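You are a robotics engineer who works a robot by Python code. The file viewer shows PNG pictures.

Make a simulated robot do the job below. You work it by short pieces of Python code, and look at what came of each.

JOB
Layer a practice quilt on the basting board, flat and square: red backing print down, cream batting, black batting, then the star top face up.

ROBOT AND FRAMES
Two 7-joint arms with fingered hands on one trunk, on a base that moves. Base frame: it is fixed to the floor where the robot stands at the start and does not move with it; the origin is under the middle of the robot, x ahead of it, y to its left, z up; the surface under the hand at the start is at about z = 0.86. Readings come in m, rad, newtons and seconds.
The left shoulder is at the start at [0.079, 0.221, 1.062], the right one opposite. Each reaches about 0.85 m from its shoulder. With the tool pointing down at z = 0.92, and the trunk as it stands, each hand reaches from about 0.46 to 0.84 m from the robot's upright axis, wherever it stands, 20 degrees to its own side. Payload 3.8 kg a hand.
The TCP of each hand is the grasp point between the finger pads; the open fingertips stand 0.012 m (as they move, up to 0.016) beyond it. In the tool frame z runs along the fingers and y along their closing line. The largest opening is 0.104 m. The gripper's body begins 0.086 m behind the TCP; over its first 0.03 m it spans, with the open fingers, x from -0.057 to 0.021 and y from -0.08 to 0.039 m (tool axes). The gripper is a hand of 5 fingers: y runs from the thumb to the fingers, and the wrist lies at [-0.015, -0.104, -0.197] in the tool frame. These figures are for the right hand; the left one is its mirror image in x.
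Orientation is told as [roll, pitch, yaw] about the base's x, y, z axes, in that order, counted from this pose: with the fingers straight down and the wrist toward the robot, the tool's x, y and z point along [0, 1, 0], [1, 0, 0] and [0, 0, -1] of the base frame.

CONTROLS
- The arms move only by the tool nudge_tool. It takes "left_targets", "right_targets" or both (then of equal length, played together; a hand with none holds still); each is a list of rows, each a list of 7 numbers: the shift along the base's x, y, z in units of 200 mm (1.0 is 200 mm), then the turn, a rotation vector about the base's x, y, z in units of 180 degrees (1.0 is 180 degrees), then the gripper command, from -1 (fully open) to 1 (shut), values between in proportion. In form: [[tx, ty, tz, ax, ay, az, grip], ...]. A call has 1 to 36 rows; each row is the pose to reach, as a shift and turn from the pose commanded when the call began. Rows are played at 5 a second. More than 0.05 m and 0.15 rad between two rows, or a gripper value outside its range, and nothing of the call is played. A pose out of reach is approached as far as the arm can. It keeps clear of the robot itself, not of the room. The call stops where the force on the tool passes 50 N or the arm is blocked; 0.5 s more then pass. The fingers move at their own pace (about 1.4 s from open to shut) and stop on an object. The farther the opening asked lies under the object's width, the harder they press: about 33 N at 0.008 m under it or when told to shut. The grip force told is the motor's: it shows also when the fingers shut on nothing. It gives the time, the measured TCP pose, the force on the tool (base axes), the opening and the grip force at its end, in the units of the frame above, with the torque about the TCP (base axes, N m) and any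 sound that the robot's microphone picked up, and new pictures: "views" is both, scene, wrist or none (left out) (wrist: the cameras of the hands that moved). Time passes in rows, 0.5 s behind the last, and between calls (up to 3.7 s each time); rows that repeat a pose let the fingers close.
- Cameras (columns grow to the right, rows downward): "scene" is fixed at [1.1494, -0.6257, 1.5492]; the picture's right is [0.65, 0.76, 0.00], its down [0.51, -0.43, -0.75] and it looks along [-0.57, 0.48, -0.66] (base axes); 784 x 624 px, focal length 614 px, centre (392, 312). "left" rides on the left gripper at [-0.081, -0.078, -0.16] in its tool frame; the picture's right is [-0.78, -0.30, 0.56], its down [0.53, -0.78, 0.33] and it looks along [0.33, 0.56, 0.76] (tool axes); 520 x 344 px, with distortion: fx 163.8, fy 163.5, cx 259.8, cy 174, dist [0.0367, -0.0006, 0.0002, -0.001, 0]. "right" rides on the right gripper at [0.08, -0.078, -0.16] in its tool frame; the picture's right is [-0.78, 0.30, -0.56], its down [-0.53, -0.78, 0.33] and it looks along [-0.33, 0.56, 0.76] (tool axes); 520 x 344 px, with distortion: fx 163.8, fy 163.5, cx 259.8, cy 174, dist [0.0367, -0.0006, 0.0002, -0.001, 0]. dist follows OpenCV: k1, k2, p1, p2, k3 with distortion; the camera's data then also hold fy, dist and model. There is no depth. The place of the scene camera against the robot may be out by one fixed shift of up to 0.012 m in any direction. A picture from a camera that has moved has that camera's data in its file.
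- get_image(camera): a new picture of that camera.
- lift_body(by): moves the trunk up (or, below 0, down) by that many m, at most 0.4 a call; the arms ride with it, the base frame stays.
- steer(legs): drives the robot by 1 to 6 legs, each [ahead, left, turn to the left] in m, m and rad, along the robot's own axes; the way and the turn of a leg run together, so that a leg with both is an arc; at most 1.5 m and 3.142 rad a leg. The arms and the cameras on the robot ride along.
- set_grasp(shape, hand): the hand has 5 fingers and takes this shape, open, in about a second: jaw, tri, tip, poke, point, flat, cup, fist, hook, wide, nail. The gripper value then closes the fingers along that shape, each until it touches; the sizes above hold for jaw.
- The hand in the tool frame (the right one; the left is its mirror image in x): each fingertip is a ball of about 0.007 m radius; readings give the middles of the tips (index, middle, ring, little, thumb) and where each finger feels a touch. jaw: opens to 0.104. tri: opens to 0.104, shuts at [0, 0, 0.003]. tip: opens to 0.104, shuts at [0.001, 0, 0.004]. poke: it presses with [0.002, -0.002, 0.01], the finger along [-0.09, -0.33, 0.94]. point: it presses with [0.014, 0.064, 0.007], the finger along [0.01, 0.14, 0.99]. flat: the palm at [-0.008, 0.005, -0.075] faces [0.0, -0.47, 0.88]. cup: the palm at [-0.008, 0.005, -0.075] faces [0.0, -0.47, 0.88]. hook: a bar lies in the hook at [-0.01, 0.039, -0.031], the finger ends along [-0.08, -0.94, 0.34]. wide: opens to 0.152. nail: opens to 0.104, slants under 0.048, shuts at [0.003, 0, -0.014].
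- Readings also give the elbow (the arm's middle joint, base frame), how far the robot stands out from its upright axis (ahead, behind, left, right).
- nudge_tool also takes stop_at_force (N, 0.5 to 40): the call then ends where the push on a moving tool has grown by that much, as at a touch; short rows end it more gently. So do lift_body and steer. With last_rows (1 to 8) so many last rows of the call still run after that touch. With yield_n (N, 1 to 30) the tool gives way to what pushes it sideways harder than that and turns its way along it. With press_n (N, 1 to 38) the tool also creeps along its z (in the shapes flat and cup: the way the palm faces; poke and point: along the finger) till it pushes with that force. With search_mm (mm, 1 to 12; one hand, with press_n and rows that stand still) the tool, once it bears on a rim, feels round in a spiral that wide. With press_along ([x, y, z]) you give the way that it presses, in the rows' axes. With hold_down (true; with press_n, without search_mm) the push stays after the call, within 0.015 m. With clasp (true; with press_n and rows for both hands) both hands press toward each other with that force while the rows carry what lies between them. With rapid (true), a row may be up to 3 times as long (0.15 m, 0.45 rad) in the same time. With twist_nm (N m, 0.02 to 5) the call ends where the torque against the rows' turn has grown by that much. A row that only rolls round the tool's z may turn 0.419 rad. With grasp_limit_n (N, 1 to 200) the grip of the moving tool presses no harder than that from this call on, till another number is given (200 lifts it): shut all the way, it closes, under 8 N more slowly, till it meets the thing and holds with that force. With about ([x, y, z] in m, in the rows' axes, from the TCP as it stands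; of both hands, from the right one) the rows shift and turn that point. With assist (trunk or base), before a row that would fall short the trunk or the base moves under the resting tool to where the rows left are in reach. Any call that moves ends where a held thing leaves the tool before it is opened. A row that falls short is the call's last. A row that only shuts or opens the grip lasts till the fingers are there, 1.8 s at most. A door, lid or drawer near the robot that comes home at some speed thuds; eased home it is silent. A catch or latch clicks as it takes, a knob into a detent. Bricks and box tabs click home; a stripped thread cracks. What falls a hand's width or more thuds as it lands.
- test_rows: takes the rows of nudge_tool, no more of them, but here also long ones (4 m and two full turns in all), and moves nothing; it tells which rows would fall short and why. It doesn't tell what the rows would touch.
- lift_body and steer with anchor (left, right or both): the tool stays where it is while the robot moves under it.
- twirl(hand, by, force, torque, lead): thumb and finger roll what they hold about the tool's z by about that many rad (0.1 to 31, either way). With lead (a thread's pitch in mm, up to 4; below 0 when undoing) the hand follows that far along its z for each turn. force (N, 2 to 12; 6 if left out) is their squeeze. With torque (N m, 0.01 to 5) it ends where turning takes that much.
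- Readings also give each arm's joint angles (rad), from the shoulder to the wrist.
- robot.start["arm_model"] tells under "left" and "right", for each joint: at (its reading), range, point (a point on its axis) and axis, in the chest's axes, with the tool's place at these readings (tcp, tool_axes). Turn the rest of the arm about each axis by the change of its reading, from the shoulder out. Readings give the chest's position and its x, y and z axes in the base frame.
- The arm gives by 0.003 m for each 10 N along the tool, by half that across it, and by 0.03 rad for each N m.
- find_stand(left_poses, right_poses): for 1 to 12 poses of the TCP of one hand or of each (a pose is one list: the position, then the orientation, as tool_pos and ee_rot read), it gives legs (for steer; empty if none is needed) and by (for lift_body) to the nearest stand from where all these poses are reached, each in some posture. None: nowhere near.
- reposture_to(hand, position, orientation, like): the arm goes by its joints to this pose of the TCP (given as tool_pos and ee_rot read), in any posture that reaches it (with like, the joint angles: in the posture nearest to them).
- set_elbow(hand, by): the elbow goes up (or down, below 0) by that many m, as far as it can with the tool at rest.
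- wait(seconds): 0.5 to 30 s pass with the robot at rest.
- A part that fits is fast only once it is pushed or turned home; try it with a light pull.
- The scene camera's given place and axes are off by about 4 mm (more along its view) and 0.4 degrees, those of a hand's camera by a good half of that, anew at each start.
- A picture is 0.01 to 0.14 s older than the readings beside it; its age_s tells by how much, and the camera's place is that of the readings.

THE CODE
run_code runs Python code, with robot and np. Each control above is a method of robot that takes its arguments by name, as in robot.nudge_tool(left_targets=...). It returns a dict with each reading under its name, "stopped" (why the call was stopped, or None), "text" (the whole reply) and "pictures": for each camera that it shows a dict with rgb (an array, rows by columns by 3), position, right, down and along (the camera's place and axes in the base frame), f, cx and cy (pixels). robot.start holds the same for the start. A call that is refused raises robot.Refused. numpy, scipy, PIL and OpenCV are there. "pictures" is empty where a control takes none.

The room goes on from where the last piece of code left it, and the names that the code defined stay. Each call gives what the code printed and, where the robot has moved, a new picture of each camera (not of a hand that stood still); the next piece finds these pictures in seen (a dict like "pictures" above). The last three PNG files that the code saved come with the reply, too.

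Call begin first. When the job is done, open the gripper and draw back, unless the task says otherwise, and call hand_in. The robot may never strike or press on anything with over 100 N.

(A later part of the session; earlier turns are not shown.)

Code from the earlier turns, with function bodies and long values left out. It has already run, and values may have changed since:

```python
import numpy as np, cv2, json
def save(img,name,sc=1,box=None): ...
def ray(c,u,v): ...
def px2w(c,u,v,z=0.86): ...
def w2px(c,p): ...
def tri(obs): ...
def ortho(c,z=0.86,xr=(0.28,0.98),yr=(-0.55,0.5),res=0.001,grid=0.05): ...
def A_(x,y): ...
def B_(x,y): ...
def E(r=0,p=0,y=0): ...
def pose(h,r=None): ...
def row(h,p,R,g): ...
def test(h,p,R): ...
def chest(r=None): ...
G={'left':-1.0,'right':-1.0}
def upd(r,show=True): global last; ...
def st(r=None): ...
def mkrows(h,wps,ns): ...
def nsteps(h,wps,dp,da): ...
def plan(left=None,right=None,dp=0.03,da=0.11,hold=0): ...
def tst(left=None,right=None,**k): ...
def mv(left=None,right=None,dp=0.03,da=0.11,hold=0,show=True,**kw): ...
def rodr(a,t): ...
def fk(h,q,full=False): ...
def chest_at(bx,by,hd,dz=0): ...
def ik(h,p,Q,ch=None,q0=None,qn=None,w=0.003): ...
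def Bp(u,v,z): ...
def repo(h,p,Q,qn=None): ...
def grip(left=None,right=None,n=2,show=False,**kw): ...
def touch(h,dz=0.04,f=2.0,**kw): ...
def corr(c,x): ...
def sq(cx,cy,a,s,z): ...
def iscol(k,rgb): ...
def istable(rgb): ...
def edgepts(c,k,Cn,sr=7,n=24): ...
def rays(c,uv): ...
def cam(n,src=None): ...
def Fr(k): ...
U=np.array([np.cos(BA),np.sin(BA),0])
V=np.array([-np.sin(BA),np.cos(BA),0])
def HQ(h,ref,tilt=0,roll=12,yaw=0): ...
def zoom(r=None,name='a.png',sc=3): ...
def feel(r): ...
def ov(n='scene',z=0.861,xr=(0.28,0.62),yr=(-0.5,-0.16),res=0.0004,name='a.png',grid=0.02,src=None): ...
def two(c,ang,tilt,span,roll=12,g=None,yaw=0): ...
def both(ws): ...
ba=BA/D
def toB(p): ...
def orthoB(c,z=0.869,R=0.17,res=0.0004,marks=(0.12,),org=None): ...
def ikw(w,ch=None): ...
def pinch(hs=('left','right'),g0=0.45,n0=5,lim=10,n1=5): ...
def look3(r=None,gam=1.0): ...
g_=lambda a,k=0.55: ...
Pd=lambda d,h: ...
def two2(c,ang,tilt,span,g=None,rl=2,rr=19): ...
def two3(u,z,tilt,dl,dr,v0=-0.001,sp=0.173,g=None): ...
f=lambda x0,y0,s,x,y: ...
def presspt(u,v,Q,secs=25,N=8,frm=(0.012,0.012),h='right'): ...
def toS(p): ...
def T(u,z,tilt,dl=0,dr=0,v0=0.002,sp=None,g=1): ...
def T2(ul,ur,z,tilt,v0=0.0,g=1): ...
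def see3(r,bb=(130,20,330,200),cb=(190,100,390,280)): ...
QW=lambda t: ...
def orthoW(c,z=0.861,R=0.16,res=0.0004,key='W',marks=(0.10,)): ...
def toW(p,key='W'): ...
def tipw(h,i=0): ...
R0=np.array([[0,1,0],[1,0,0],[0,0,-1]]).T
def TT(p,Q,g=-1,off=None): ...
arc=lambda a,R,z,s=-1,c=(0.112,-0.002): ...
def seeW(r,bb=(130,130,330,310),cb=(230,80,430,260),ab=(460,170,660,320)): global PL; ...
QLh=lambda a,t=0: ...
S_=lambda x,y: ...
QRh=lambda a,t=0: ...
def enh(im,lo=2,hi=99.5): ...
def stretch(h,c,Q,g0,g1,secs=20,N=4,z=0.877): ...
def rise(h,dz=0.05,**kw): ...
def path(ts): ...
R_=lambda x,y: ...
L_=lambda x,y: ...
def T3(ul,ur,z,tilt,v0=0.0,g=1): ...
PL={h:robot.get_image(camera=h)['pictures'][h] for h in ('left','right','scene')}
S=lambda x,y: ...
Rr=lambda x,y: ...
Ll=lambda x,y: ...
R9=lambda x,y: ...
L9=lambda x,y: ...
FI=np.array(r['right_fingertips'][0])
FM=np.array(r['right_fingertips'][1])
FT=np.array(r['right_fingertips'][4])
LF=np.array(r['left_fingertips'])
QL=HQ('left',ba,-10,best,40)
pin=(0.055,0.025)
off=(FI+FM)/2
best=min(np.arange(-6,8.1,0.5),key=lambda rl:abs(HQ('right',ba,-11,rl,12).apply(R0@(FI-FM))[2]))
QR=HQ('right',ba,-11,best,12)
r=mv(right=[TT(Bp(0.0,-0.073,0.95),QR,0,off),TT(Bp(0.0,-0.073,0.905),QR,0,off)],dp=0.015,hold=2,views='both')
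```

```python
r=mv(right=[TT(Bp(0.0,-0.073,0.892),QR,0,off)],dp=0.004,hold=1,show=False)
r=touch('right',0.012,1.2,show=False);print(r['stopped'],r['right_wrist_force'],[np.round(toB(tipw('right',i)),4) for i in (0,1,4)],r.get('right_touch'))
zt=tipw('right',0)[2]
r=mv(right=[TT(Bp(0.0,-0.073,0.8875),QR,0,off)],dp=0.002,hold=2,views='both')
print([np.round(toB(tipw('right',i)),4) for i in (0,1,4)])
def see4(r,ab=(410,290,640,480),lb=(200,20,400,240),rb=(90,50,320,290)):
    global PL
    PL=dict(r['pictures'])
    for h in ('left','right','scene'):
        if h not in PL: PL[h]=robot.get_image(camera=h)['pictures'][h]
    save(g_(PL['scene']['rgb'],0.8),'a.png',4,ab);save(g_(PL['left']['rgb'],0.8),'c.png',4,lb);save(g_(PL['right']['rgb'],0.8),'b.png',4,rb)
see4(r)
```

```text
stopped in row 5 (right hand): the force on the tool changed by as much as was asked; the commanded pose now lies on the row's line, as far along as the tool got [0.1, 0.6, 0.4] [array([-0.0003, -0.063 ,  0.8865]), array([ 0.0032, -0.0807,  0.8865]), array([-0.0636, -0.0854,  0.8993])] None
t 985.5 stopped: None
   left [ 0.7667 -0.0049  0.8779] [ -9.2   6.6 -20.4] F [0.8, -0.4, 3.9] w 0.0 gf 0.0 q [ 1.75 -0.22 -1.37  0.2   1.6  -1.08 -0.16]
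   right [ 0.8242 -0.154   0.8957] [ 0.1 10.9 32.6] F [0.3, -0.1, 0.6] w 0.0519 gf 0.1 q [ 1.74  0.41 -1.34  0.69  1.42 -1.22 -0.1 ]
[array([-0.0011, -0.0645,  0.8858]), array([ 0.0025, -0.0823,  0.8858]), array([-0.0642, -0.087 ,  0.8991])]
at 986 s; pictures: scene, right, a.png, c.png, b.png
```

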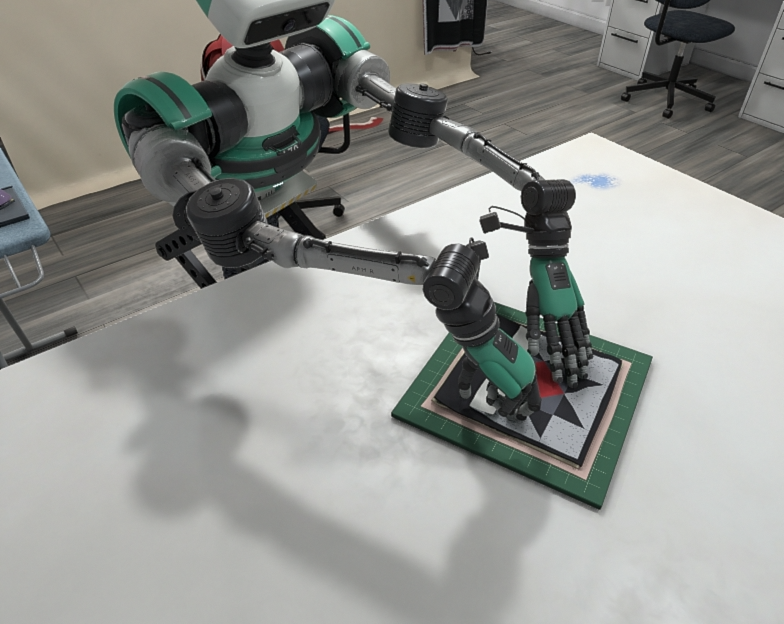

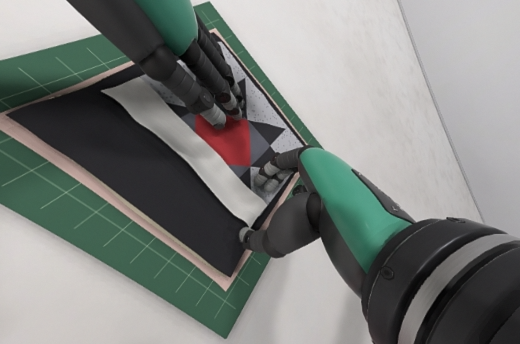

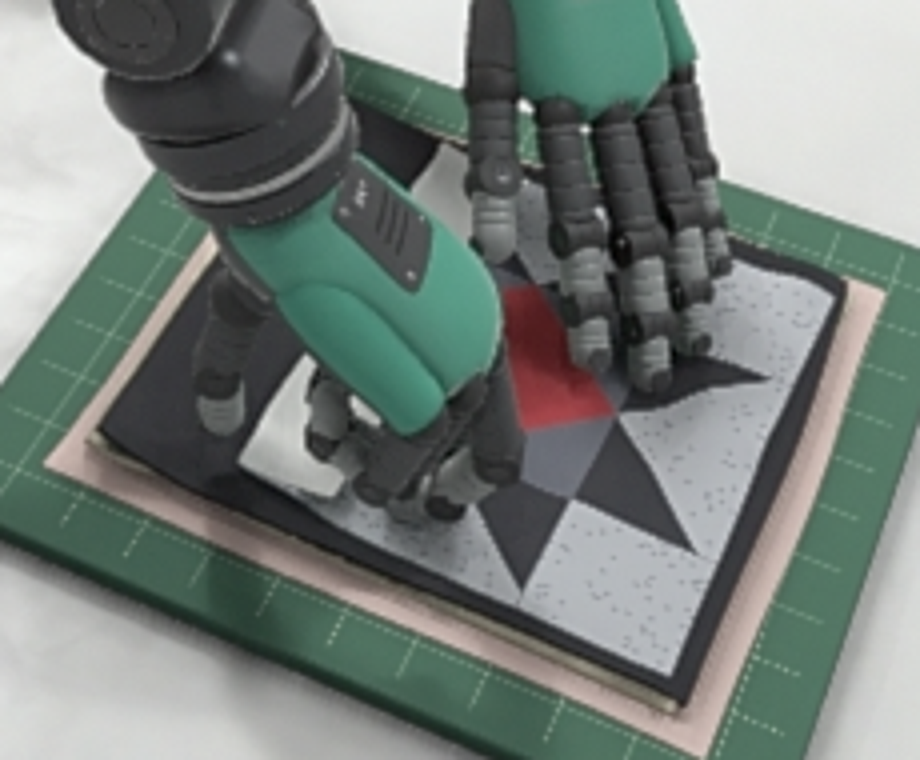

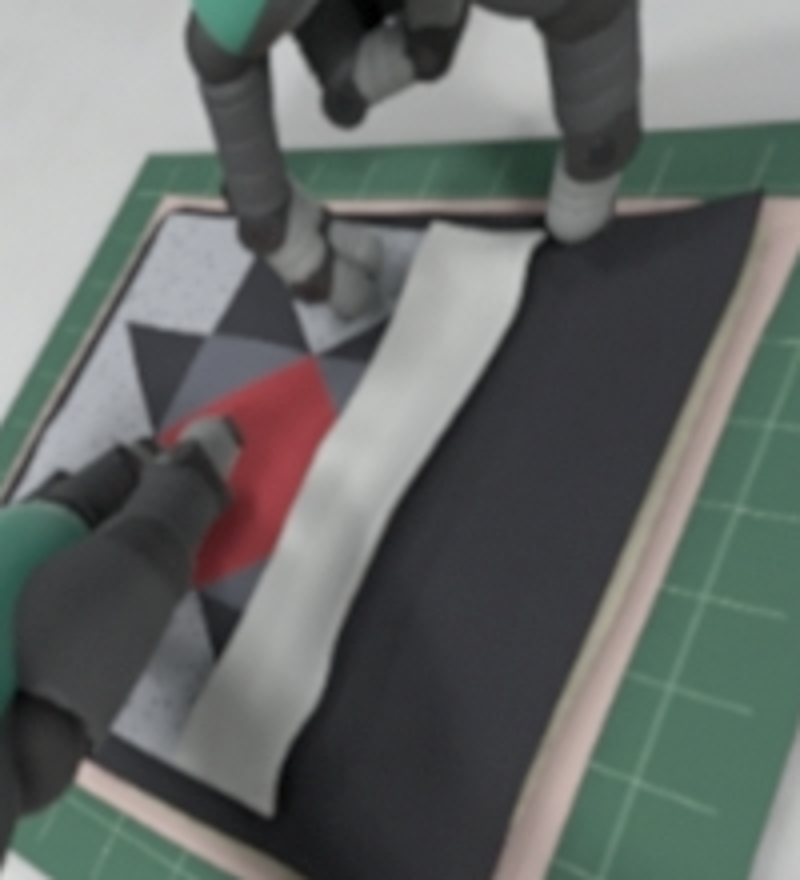

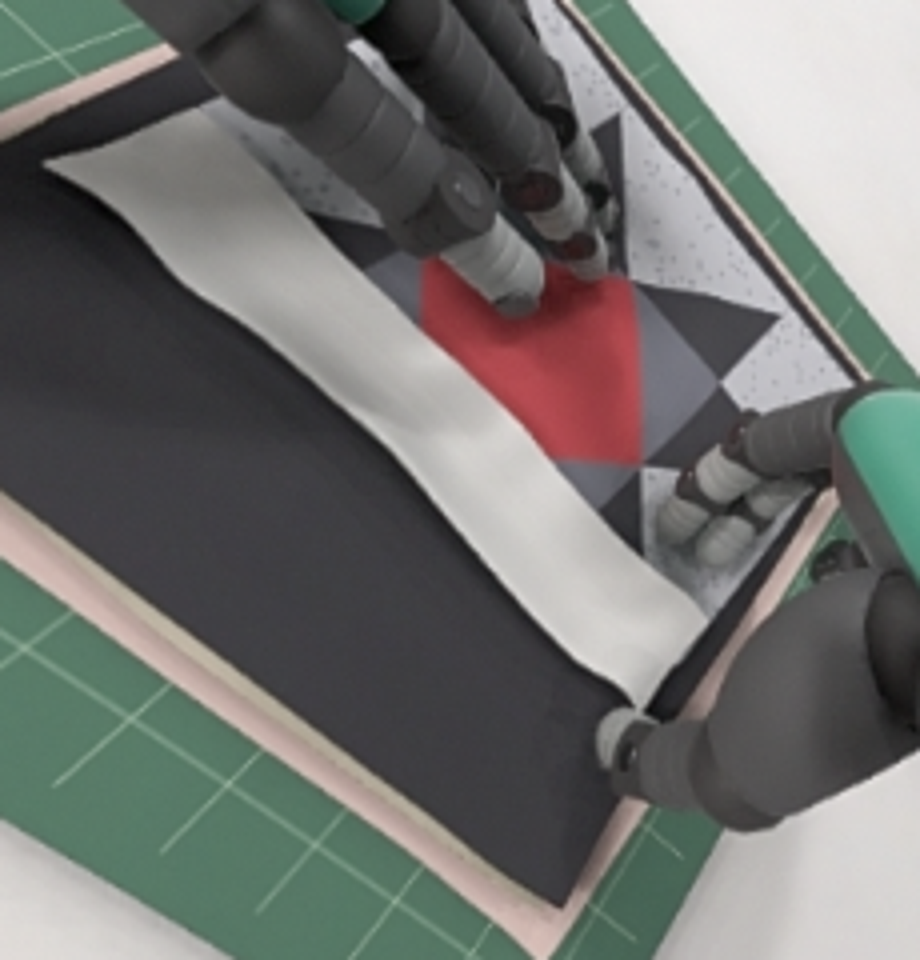

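```python
def rel(h,d,n=None,hold=1,**kw):
    d=np.array(d,float);w=d[0]*U+d[1]*V+np.array([0,0,d[2]])
    n=n or max(1,int(np.ceil(np.linalg.norm(w)/0.003)))
    rows=[list(w*k/n/0.2)+[0,0,0,G[h]] for k in range(1,n+1)];rows+=[rows[-1]]*hold
    r=upd(robot.nudge_tool(**{h+'_targets':rows},**kw),False)
    print(r['stopped'],r[h+'_wrist_force'],[np.round(toB(tipw(h,i)),4) for i in (0,1,4)])
    return r
r=rel('right',(0,0,0.0013),hold=2)
r=rel('right',(-0.022,0,0),hold=2,views='both');see4(r)
```

```text
None [-0.1, -0.1, 0.4] [array([-0.0029, -0.0656,  0.8867]), array([ 0.0007, -0.0833,  0.8867]), array([-0.066, -0.088,  0.9  ])]
None [-0.3, 0.5, -0.1] [array([-0.0238, -0.0657,  0.8873]), array([-0.0203, -0.0834,  0.8873]), array([-0.087 , -0.0881,  0.9007])]
at 989 s; pictures: scene, right, a.png, c.png, b.png
```

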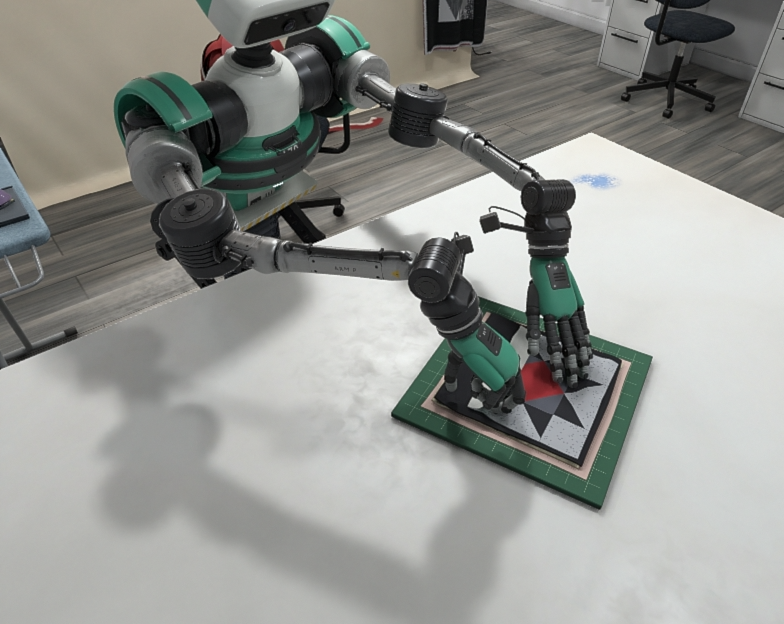

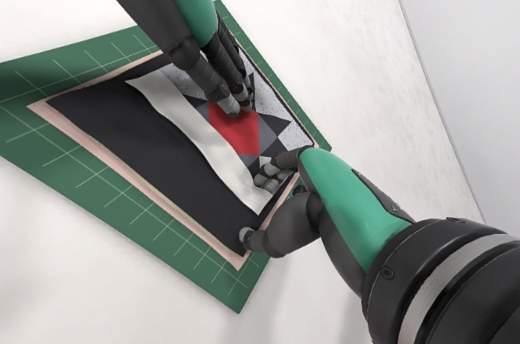

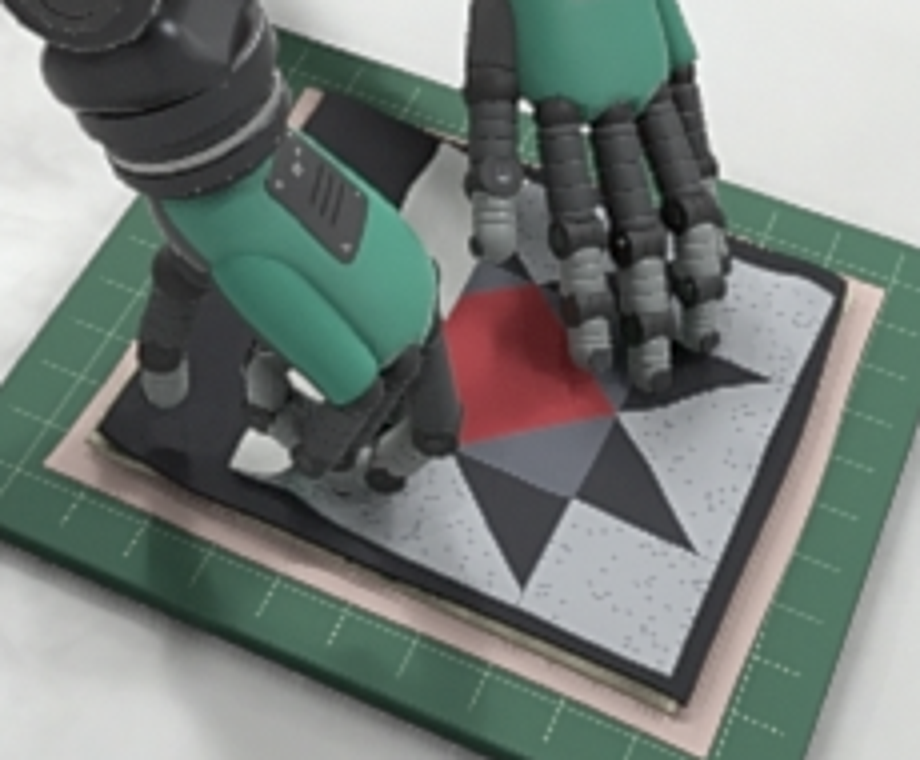

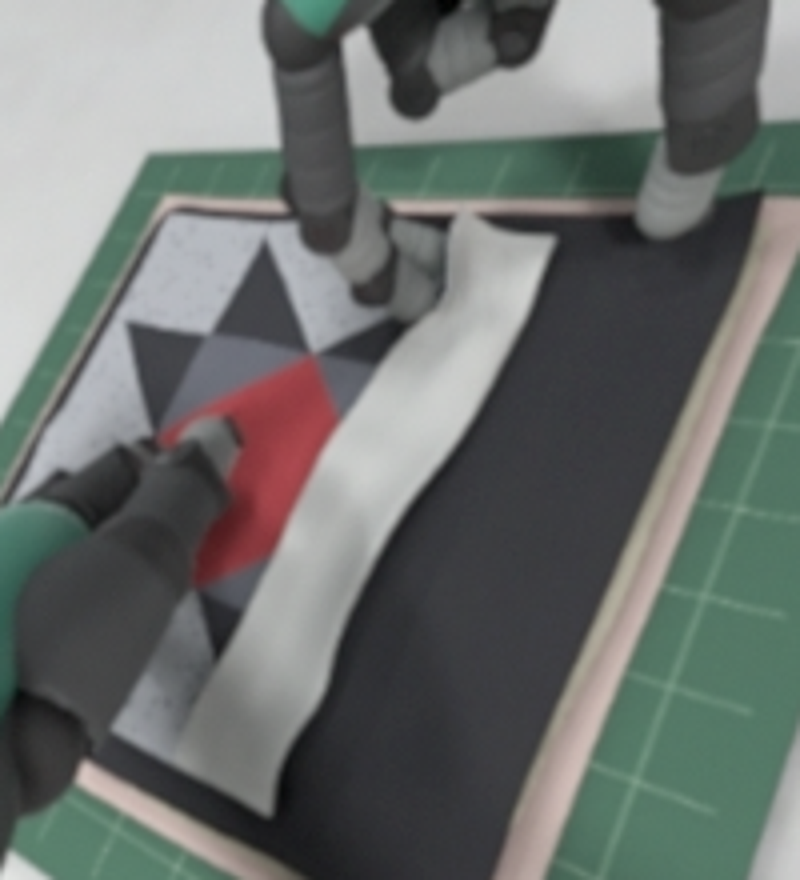

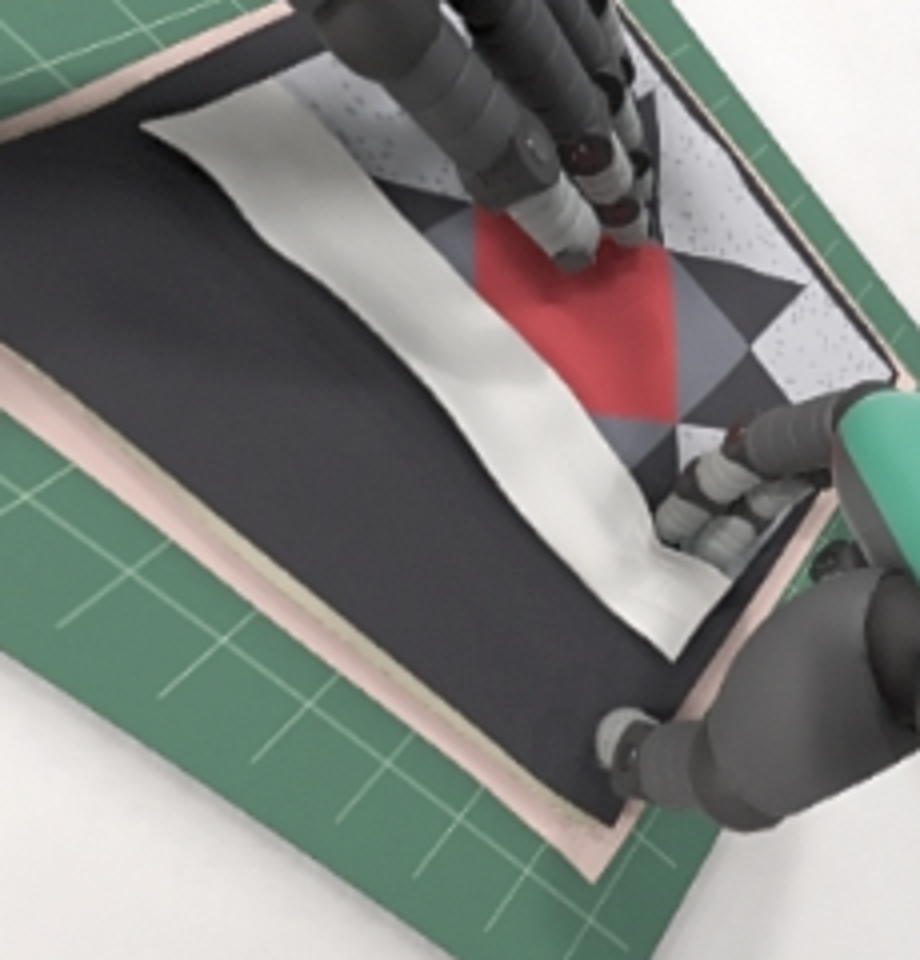

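```python
r=rel('right',(-0.012,0,0),hold=2,views='both');see4(r)
```

```text
None [0.3, -0.5, 0.5] [array([-0.0364, -0.065 ,  0.8865]), array([-0.0328, -0.0828,  0.8865]), array([-0.0995, -0.0875,  0.8998])]
at 991 s; pictures: scene, right, a.png, c.png, b.png
```

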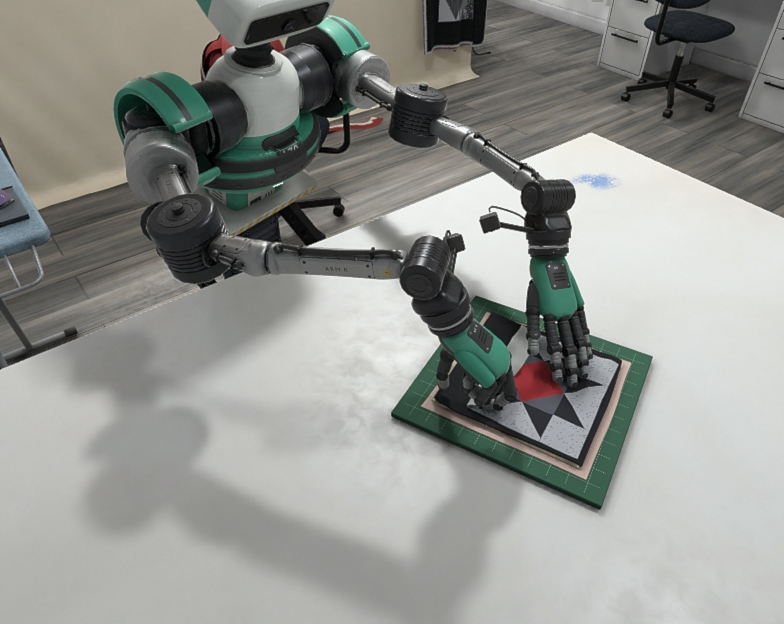

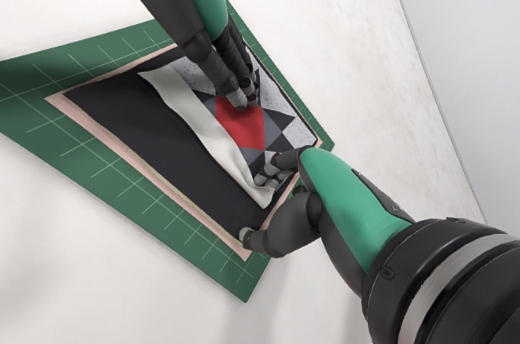

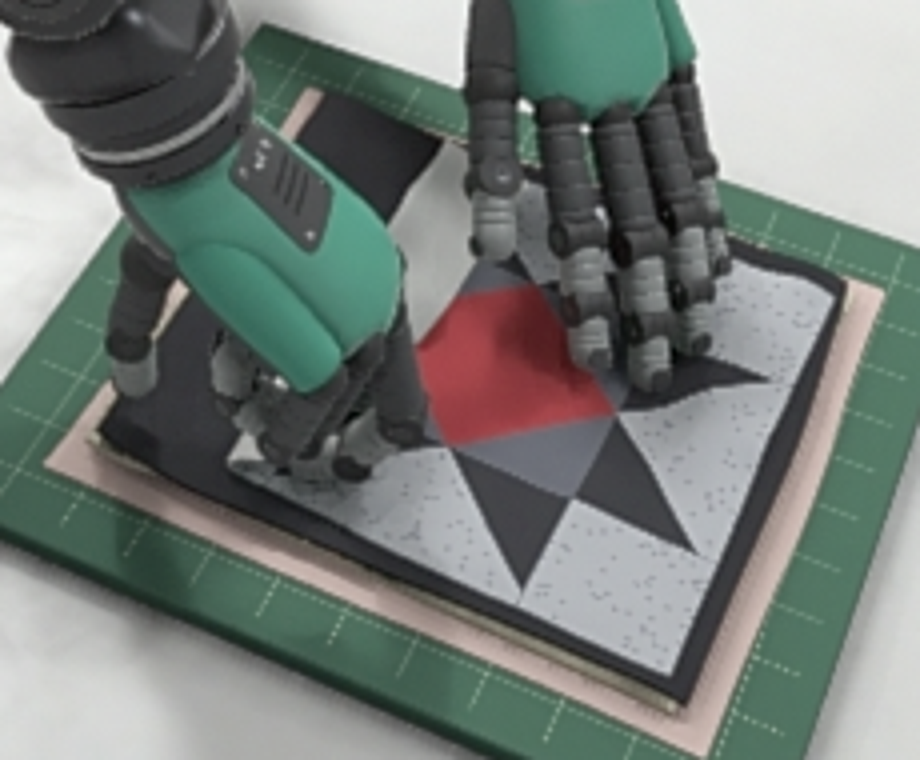

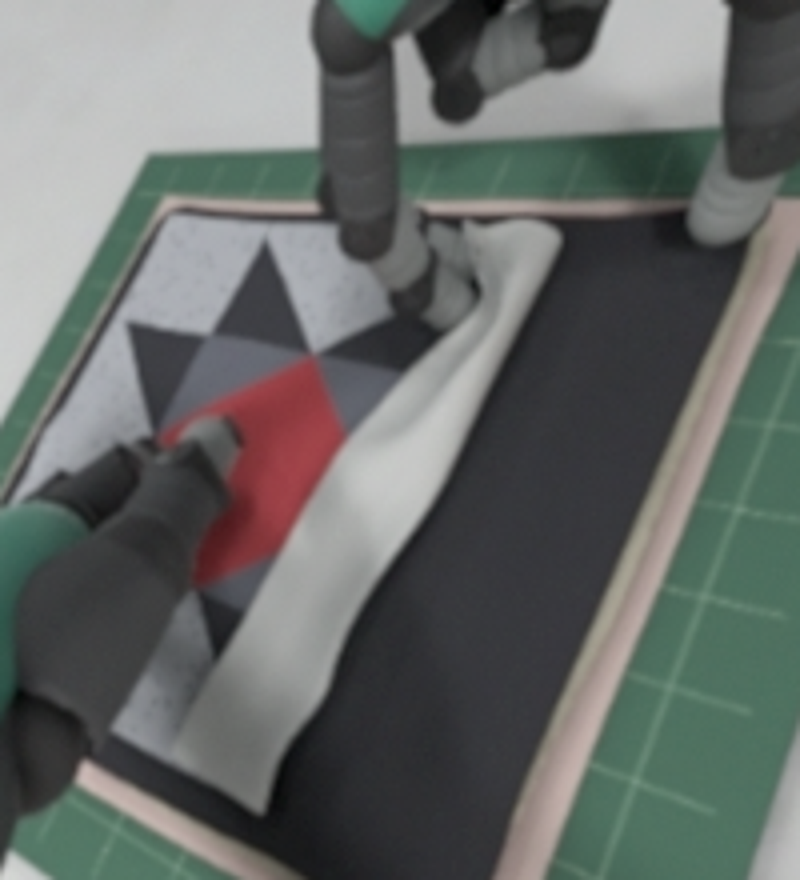

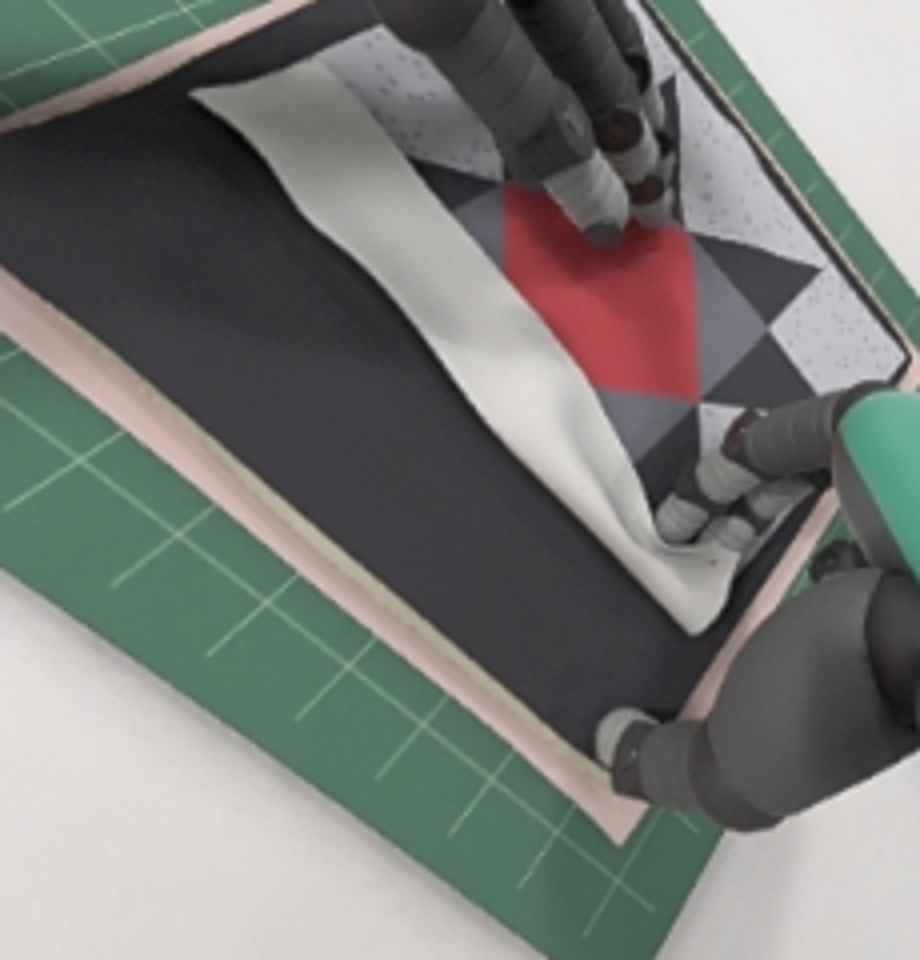

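```python
r=rel('right',(-0.004,0,0.008),hold=2,views='both');see4(r)
```

```text
None [0.3, -0.4, -0.8] [array([-0.0397, -0.0647,  0.8949]), array([-0.0361, -0.0824,  0.8949]), array([-0.1028, -0.0872,  0.9082])]
at 992 s; pictures: scene, right, a.png, c.png, b.png
```

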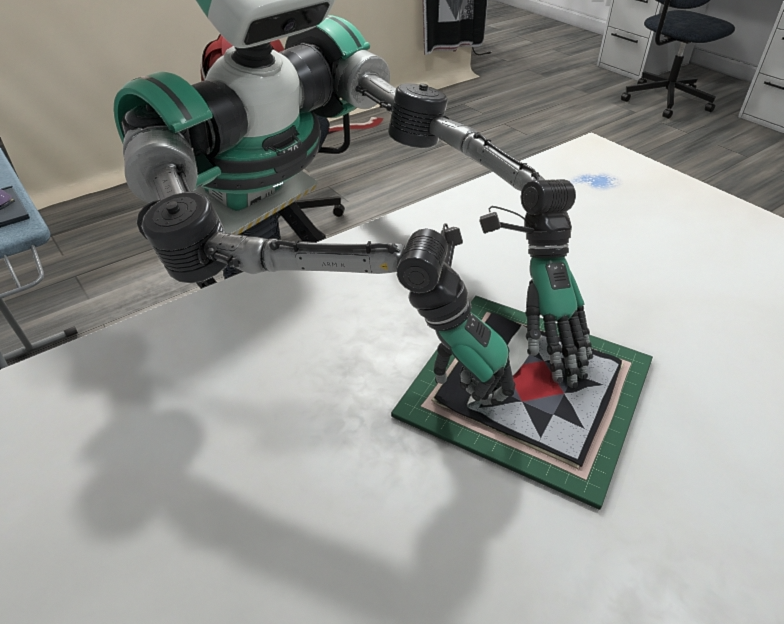

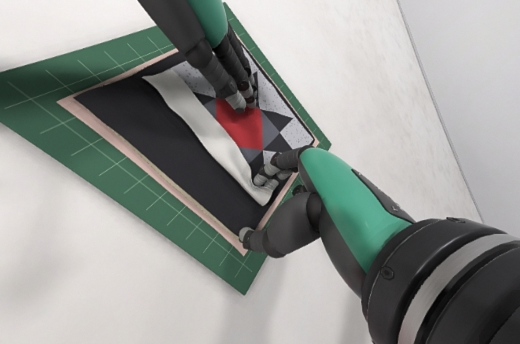

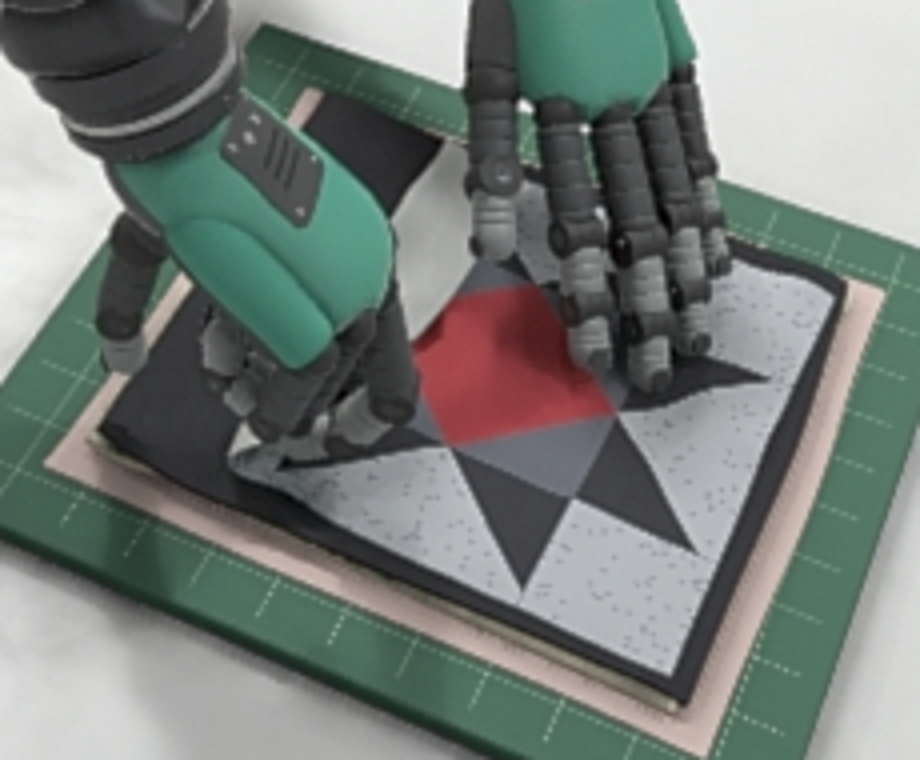

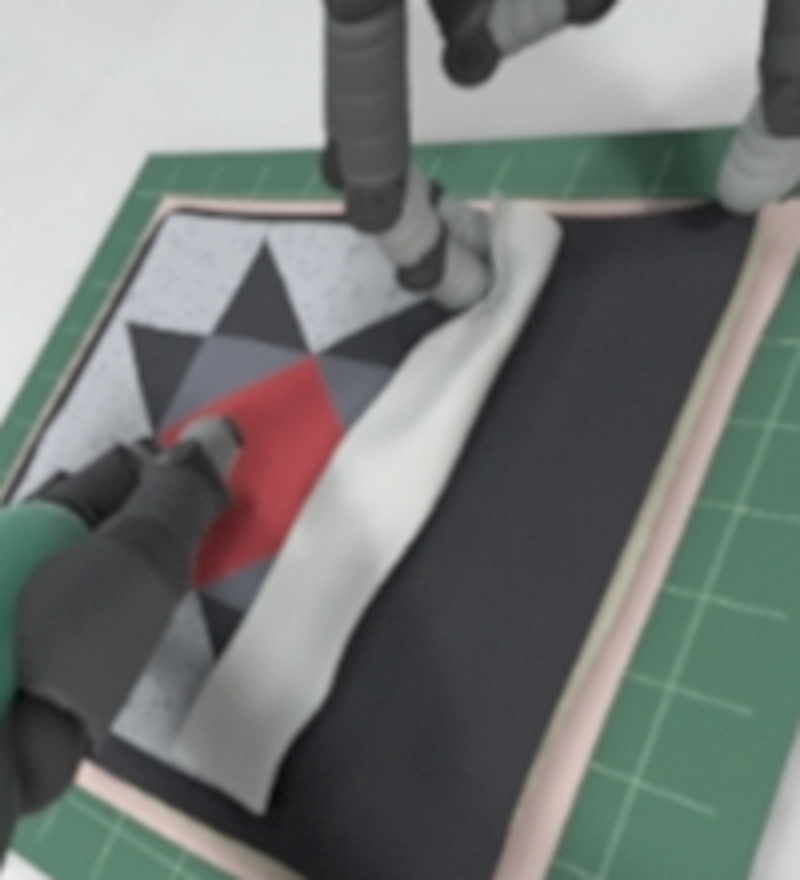

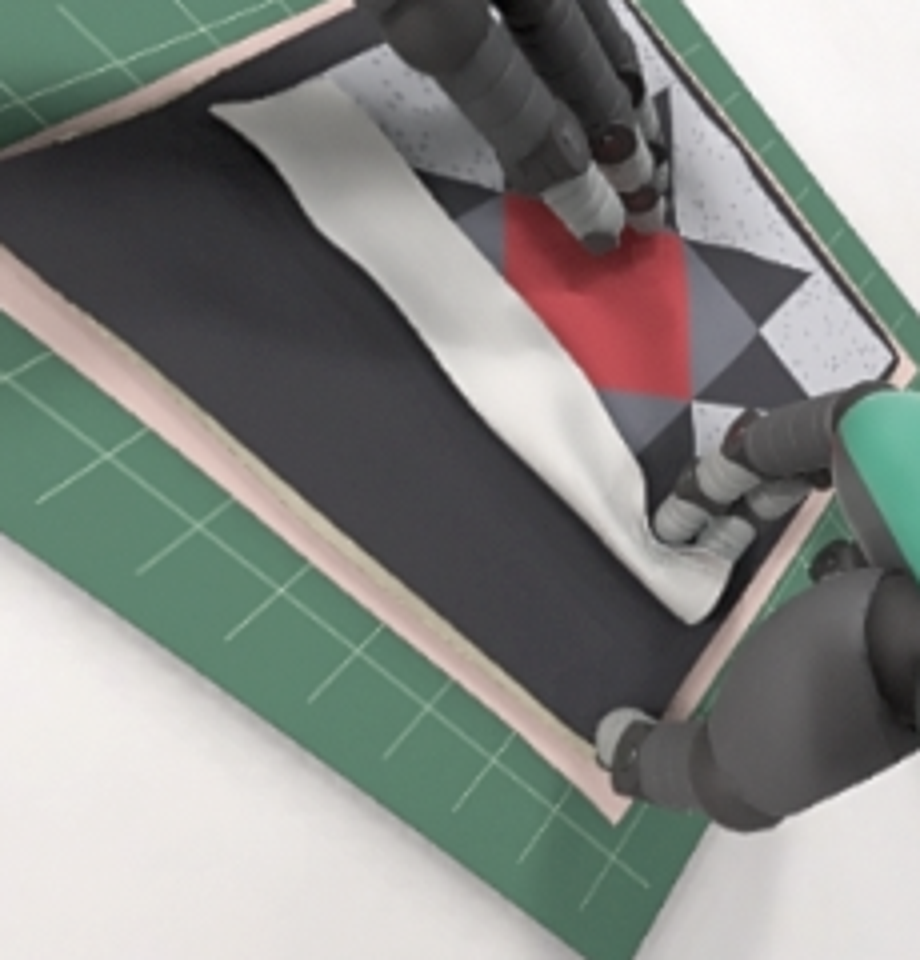

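```python
r=rel('right',(-0.014,0,0.005),hold=2,views='both');see4(r)
```

```text
None [0.5, -0.2, -0.3] [array([-0.0535, -0.0649,  0.899 ]), array([-0.05  , -0.0826,  0.899 ]), array([-0.1167, -0.0874,  0.9123])]
at 994 s; pictures: scene, right, a.png, c.png, b.png
```

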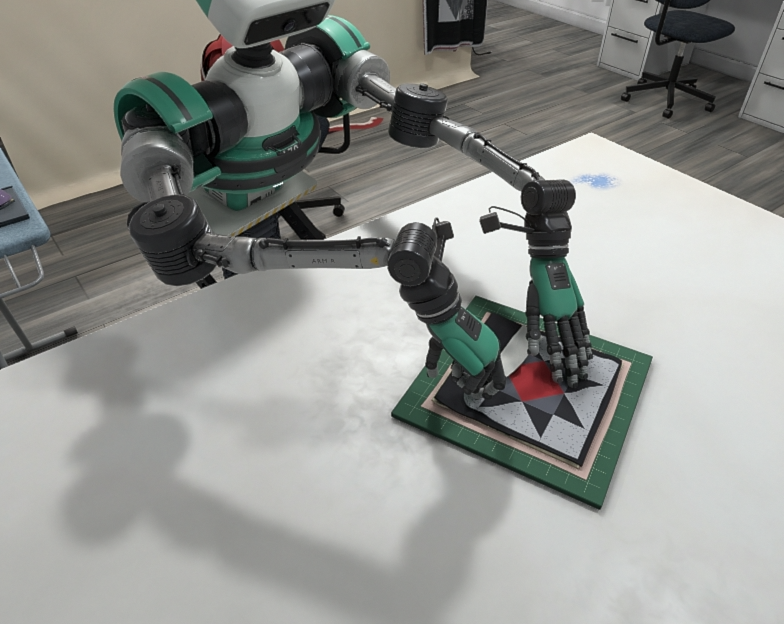

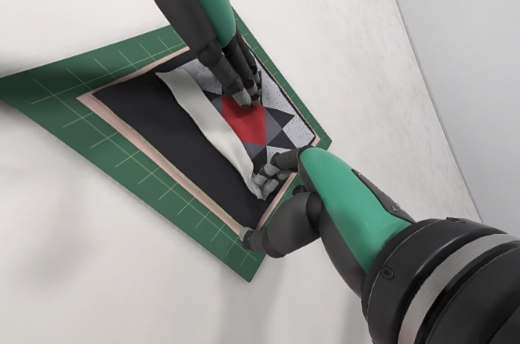

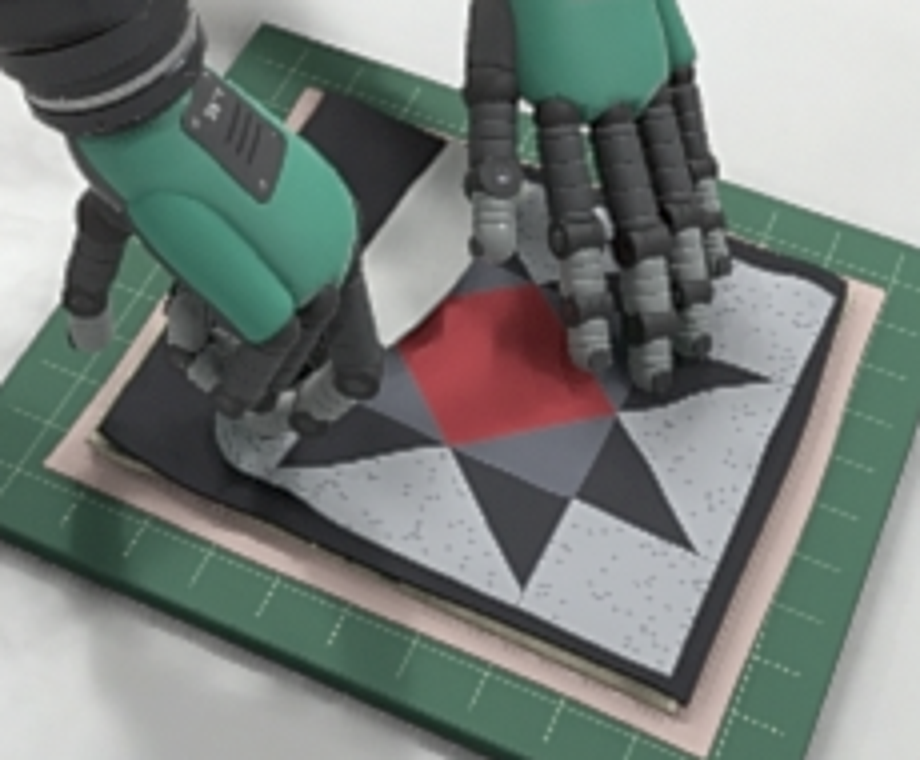

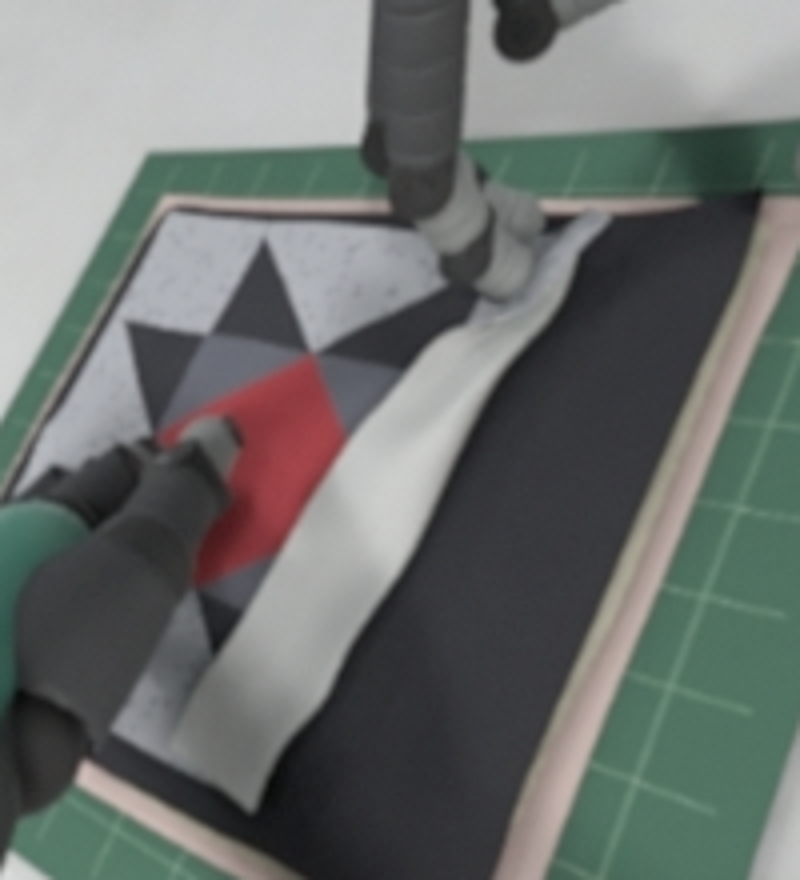

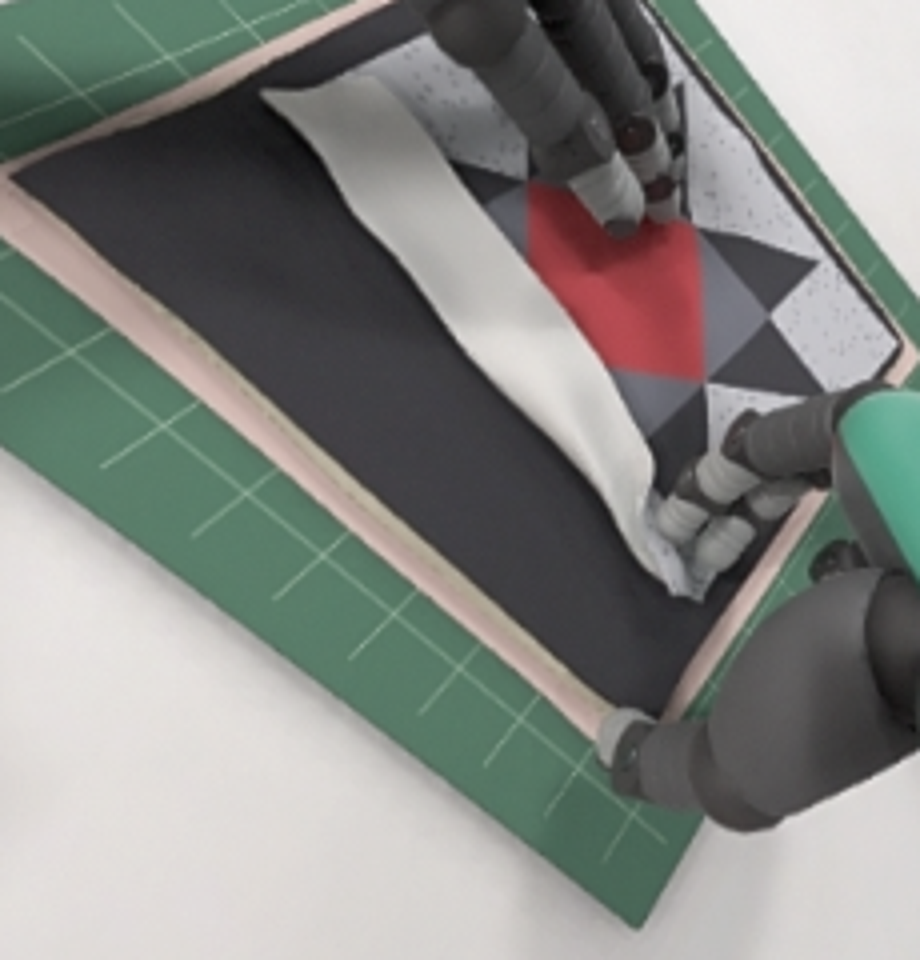

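```python
r=rel('right',(-0.012,0,-0.003),hold=0)
r=rel('right',(-0.010,0,-0.006),hold=2,views='both');see4(r)
```

```text
None [0.5, 0.2, 0.0] [array([-0.065 , -0.064 ,  0.8964]), array([-0.0615, -0.0818,  0.8964]), array([-0.1282, -0.0865,  0.9097])]
None [-0.3, -0.6, 0.9] [array([-0.0765, -0.0642,  0.8908]), array([-0.073 , -0.082 ,  0.8908]), array([-0.1397, -0.0867,  0.9041])]
at 997 s; pictures: scene, right, a.png, c.png, b.png
```

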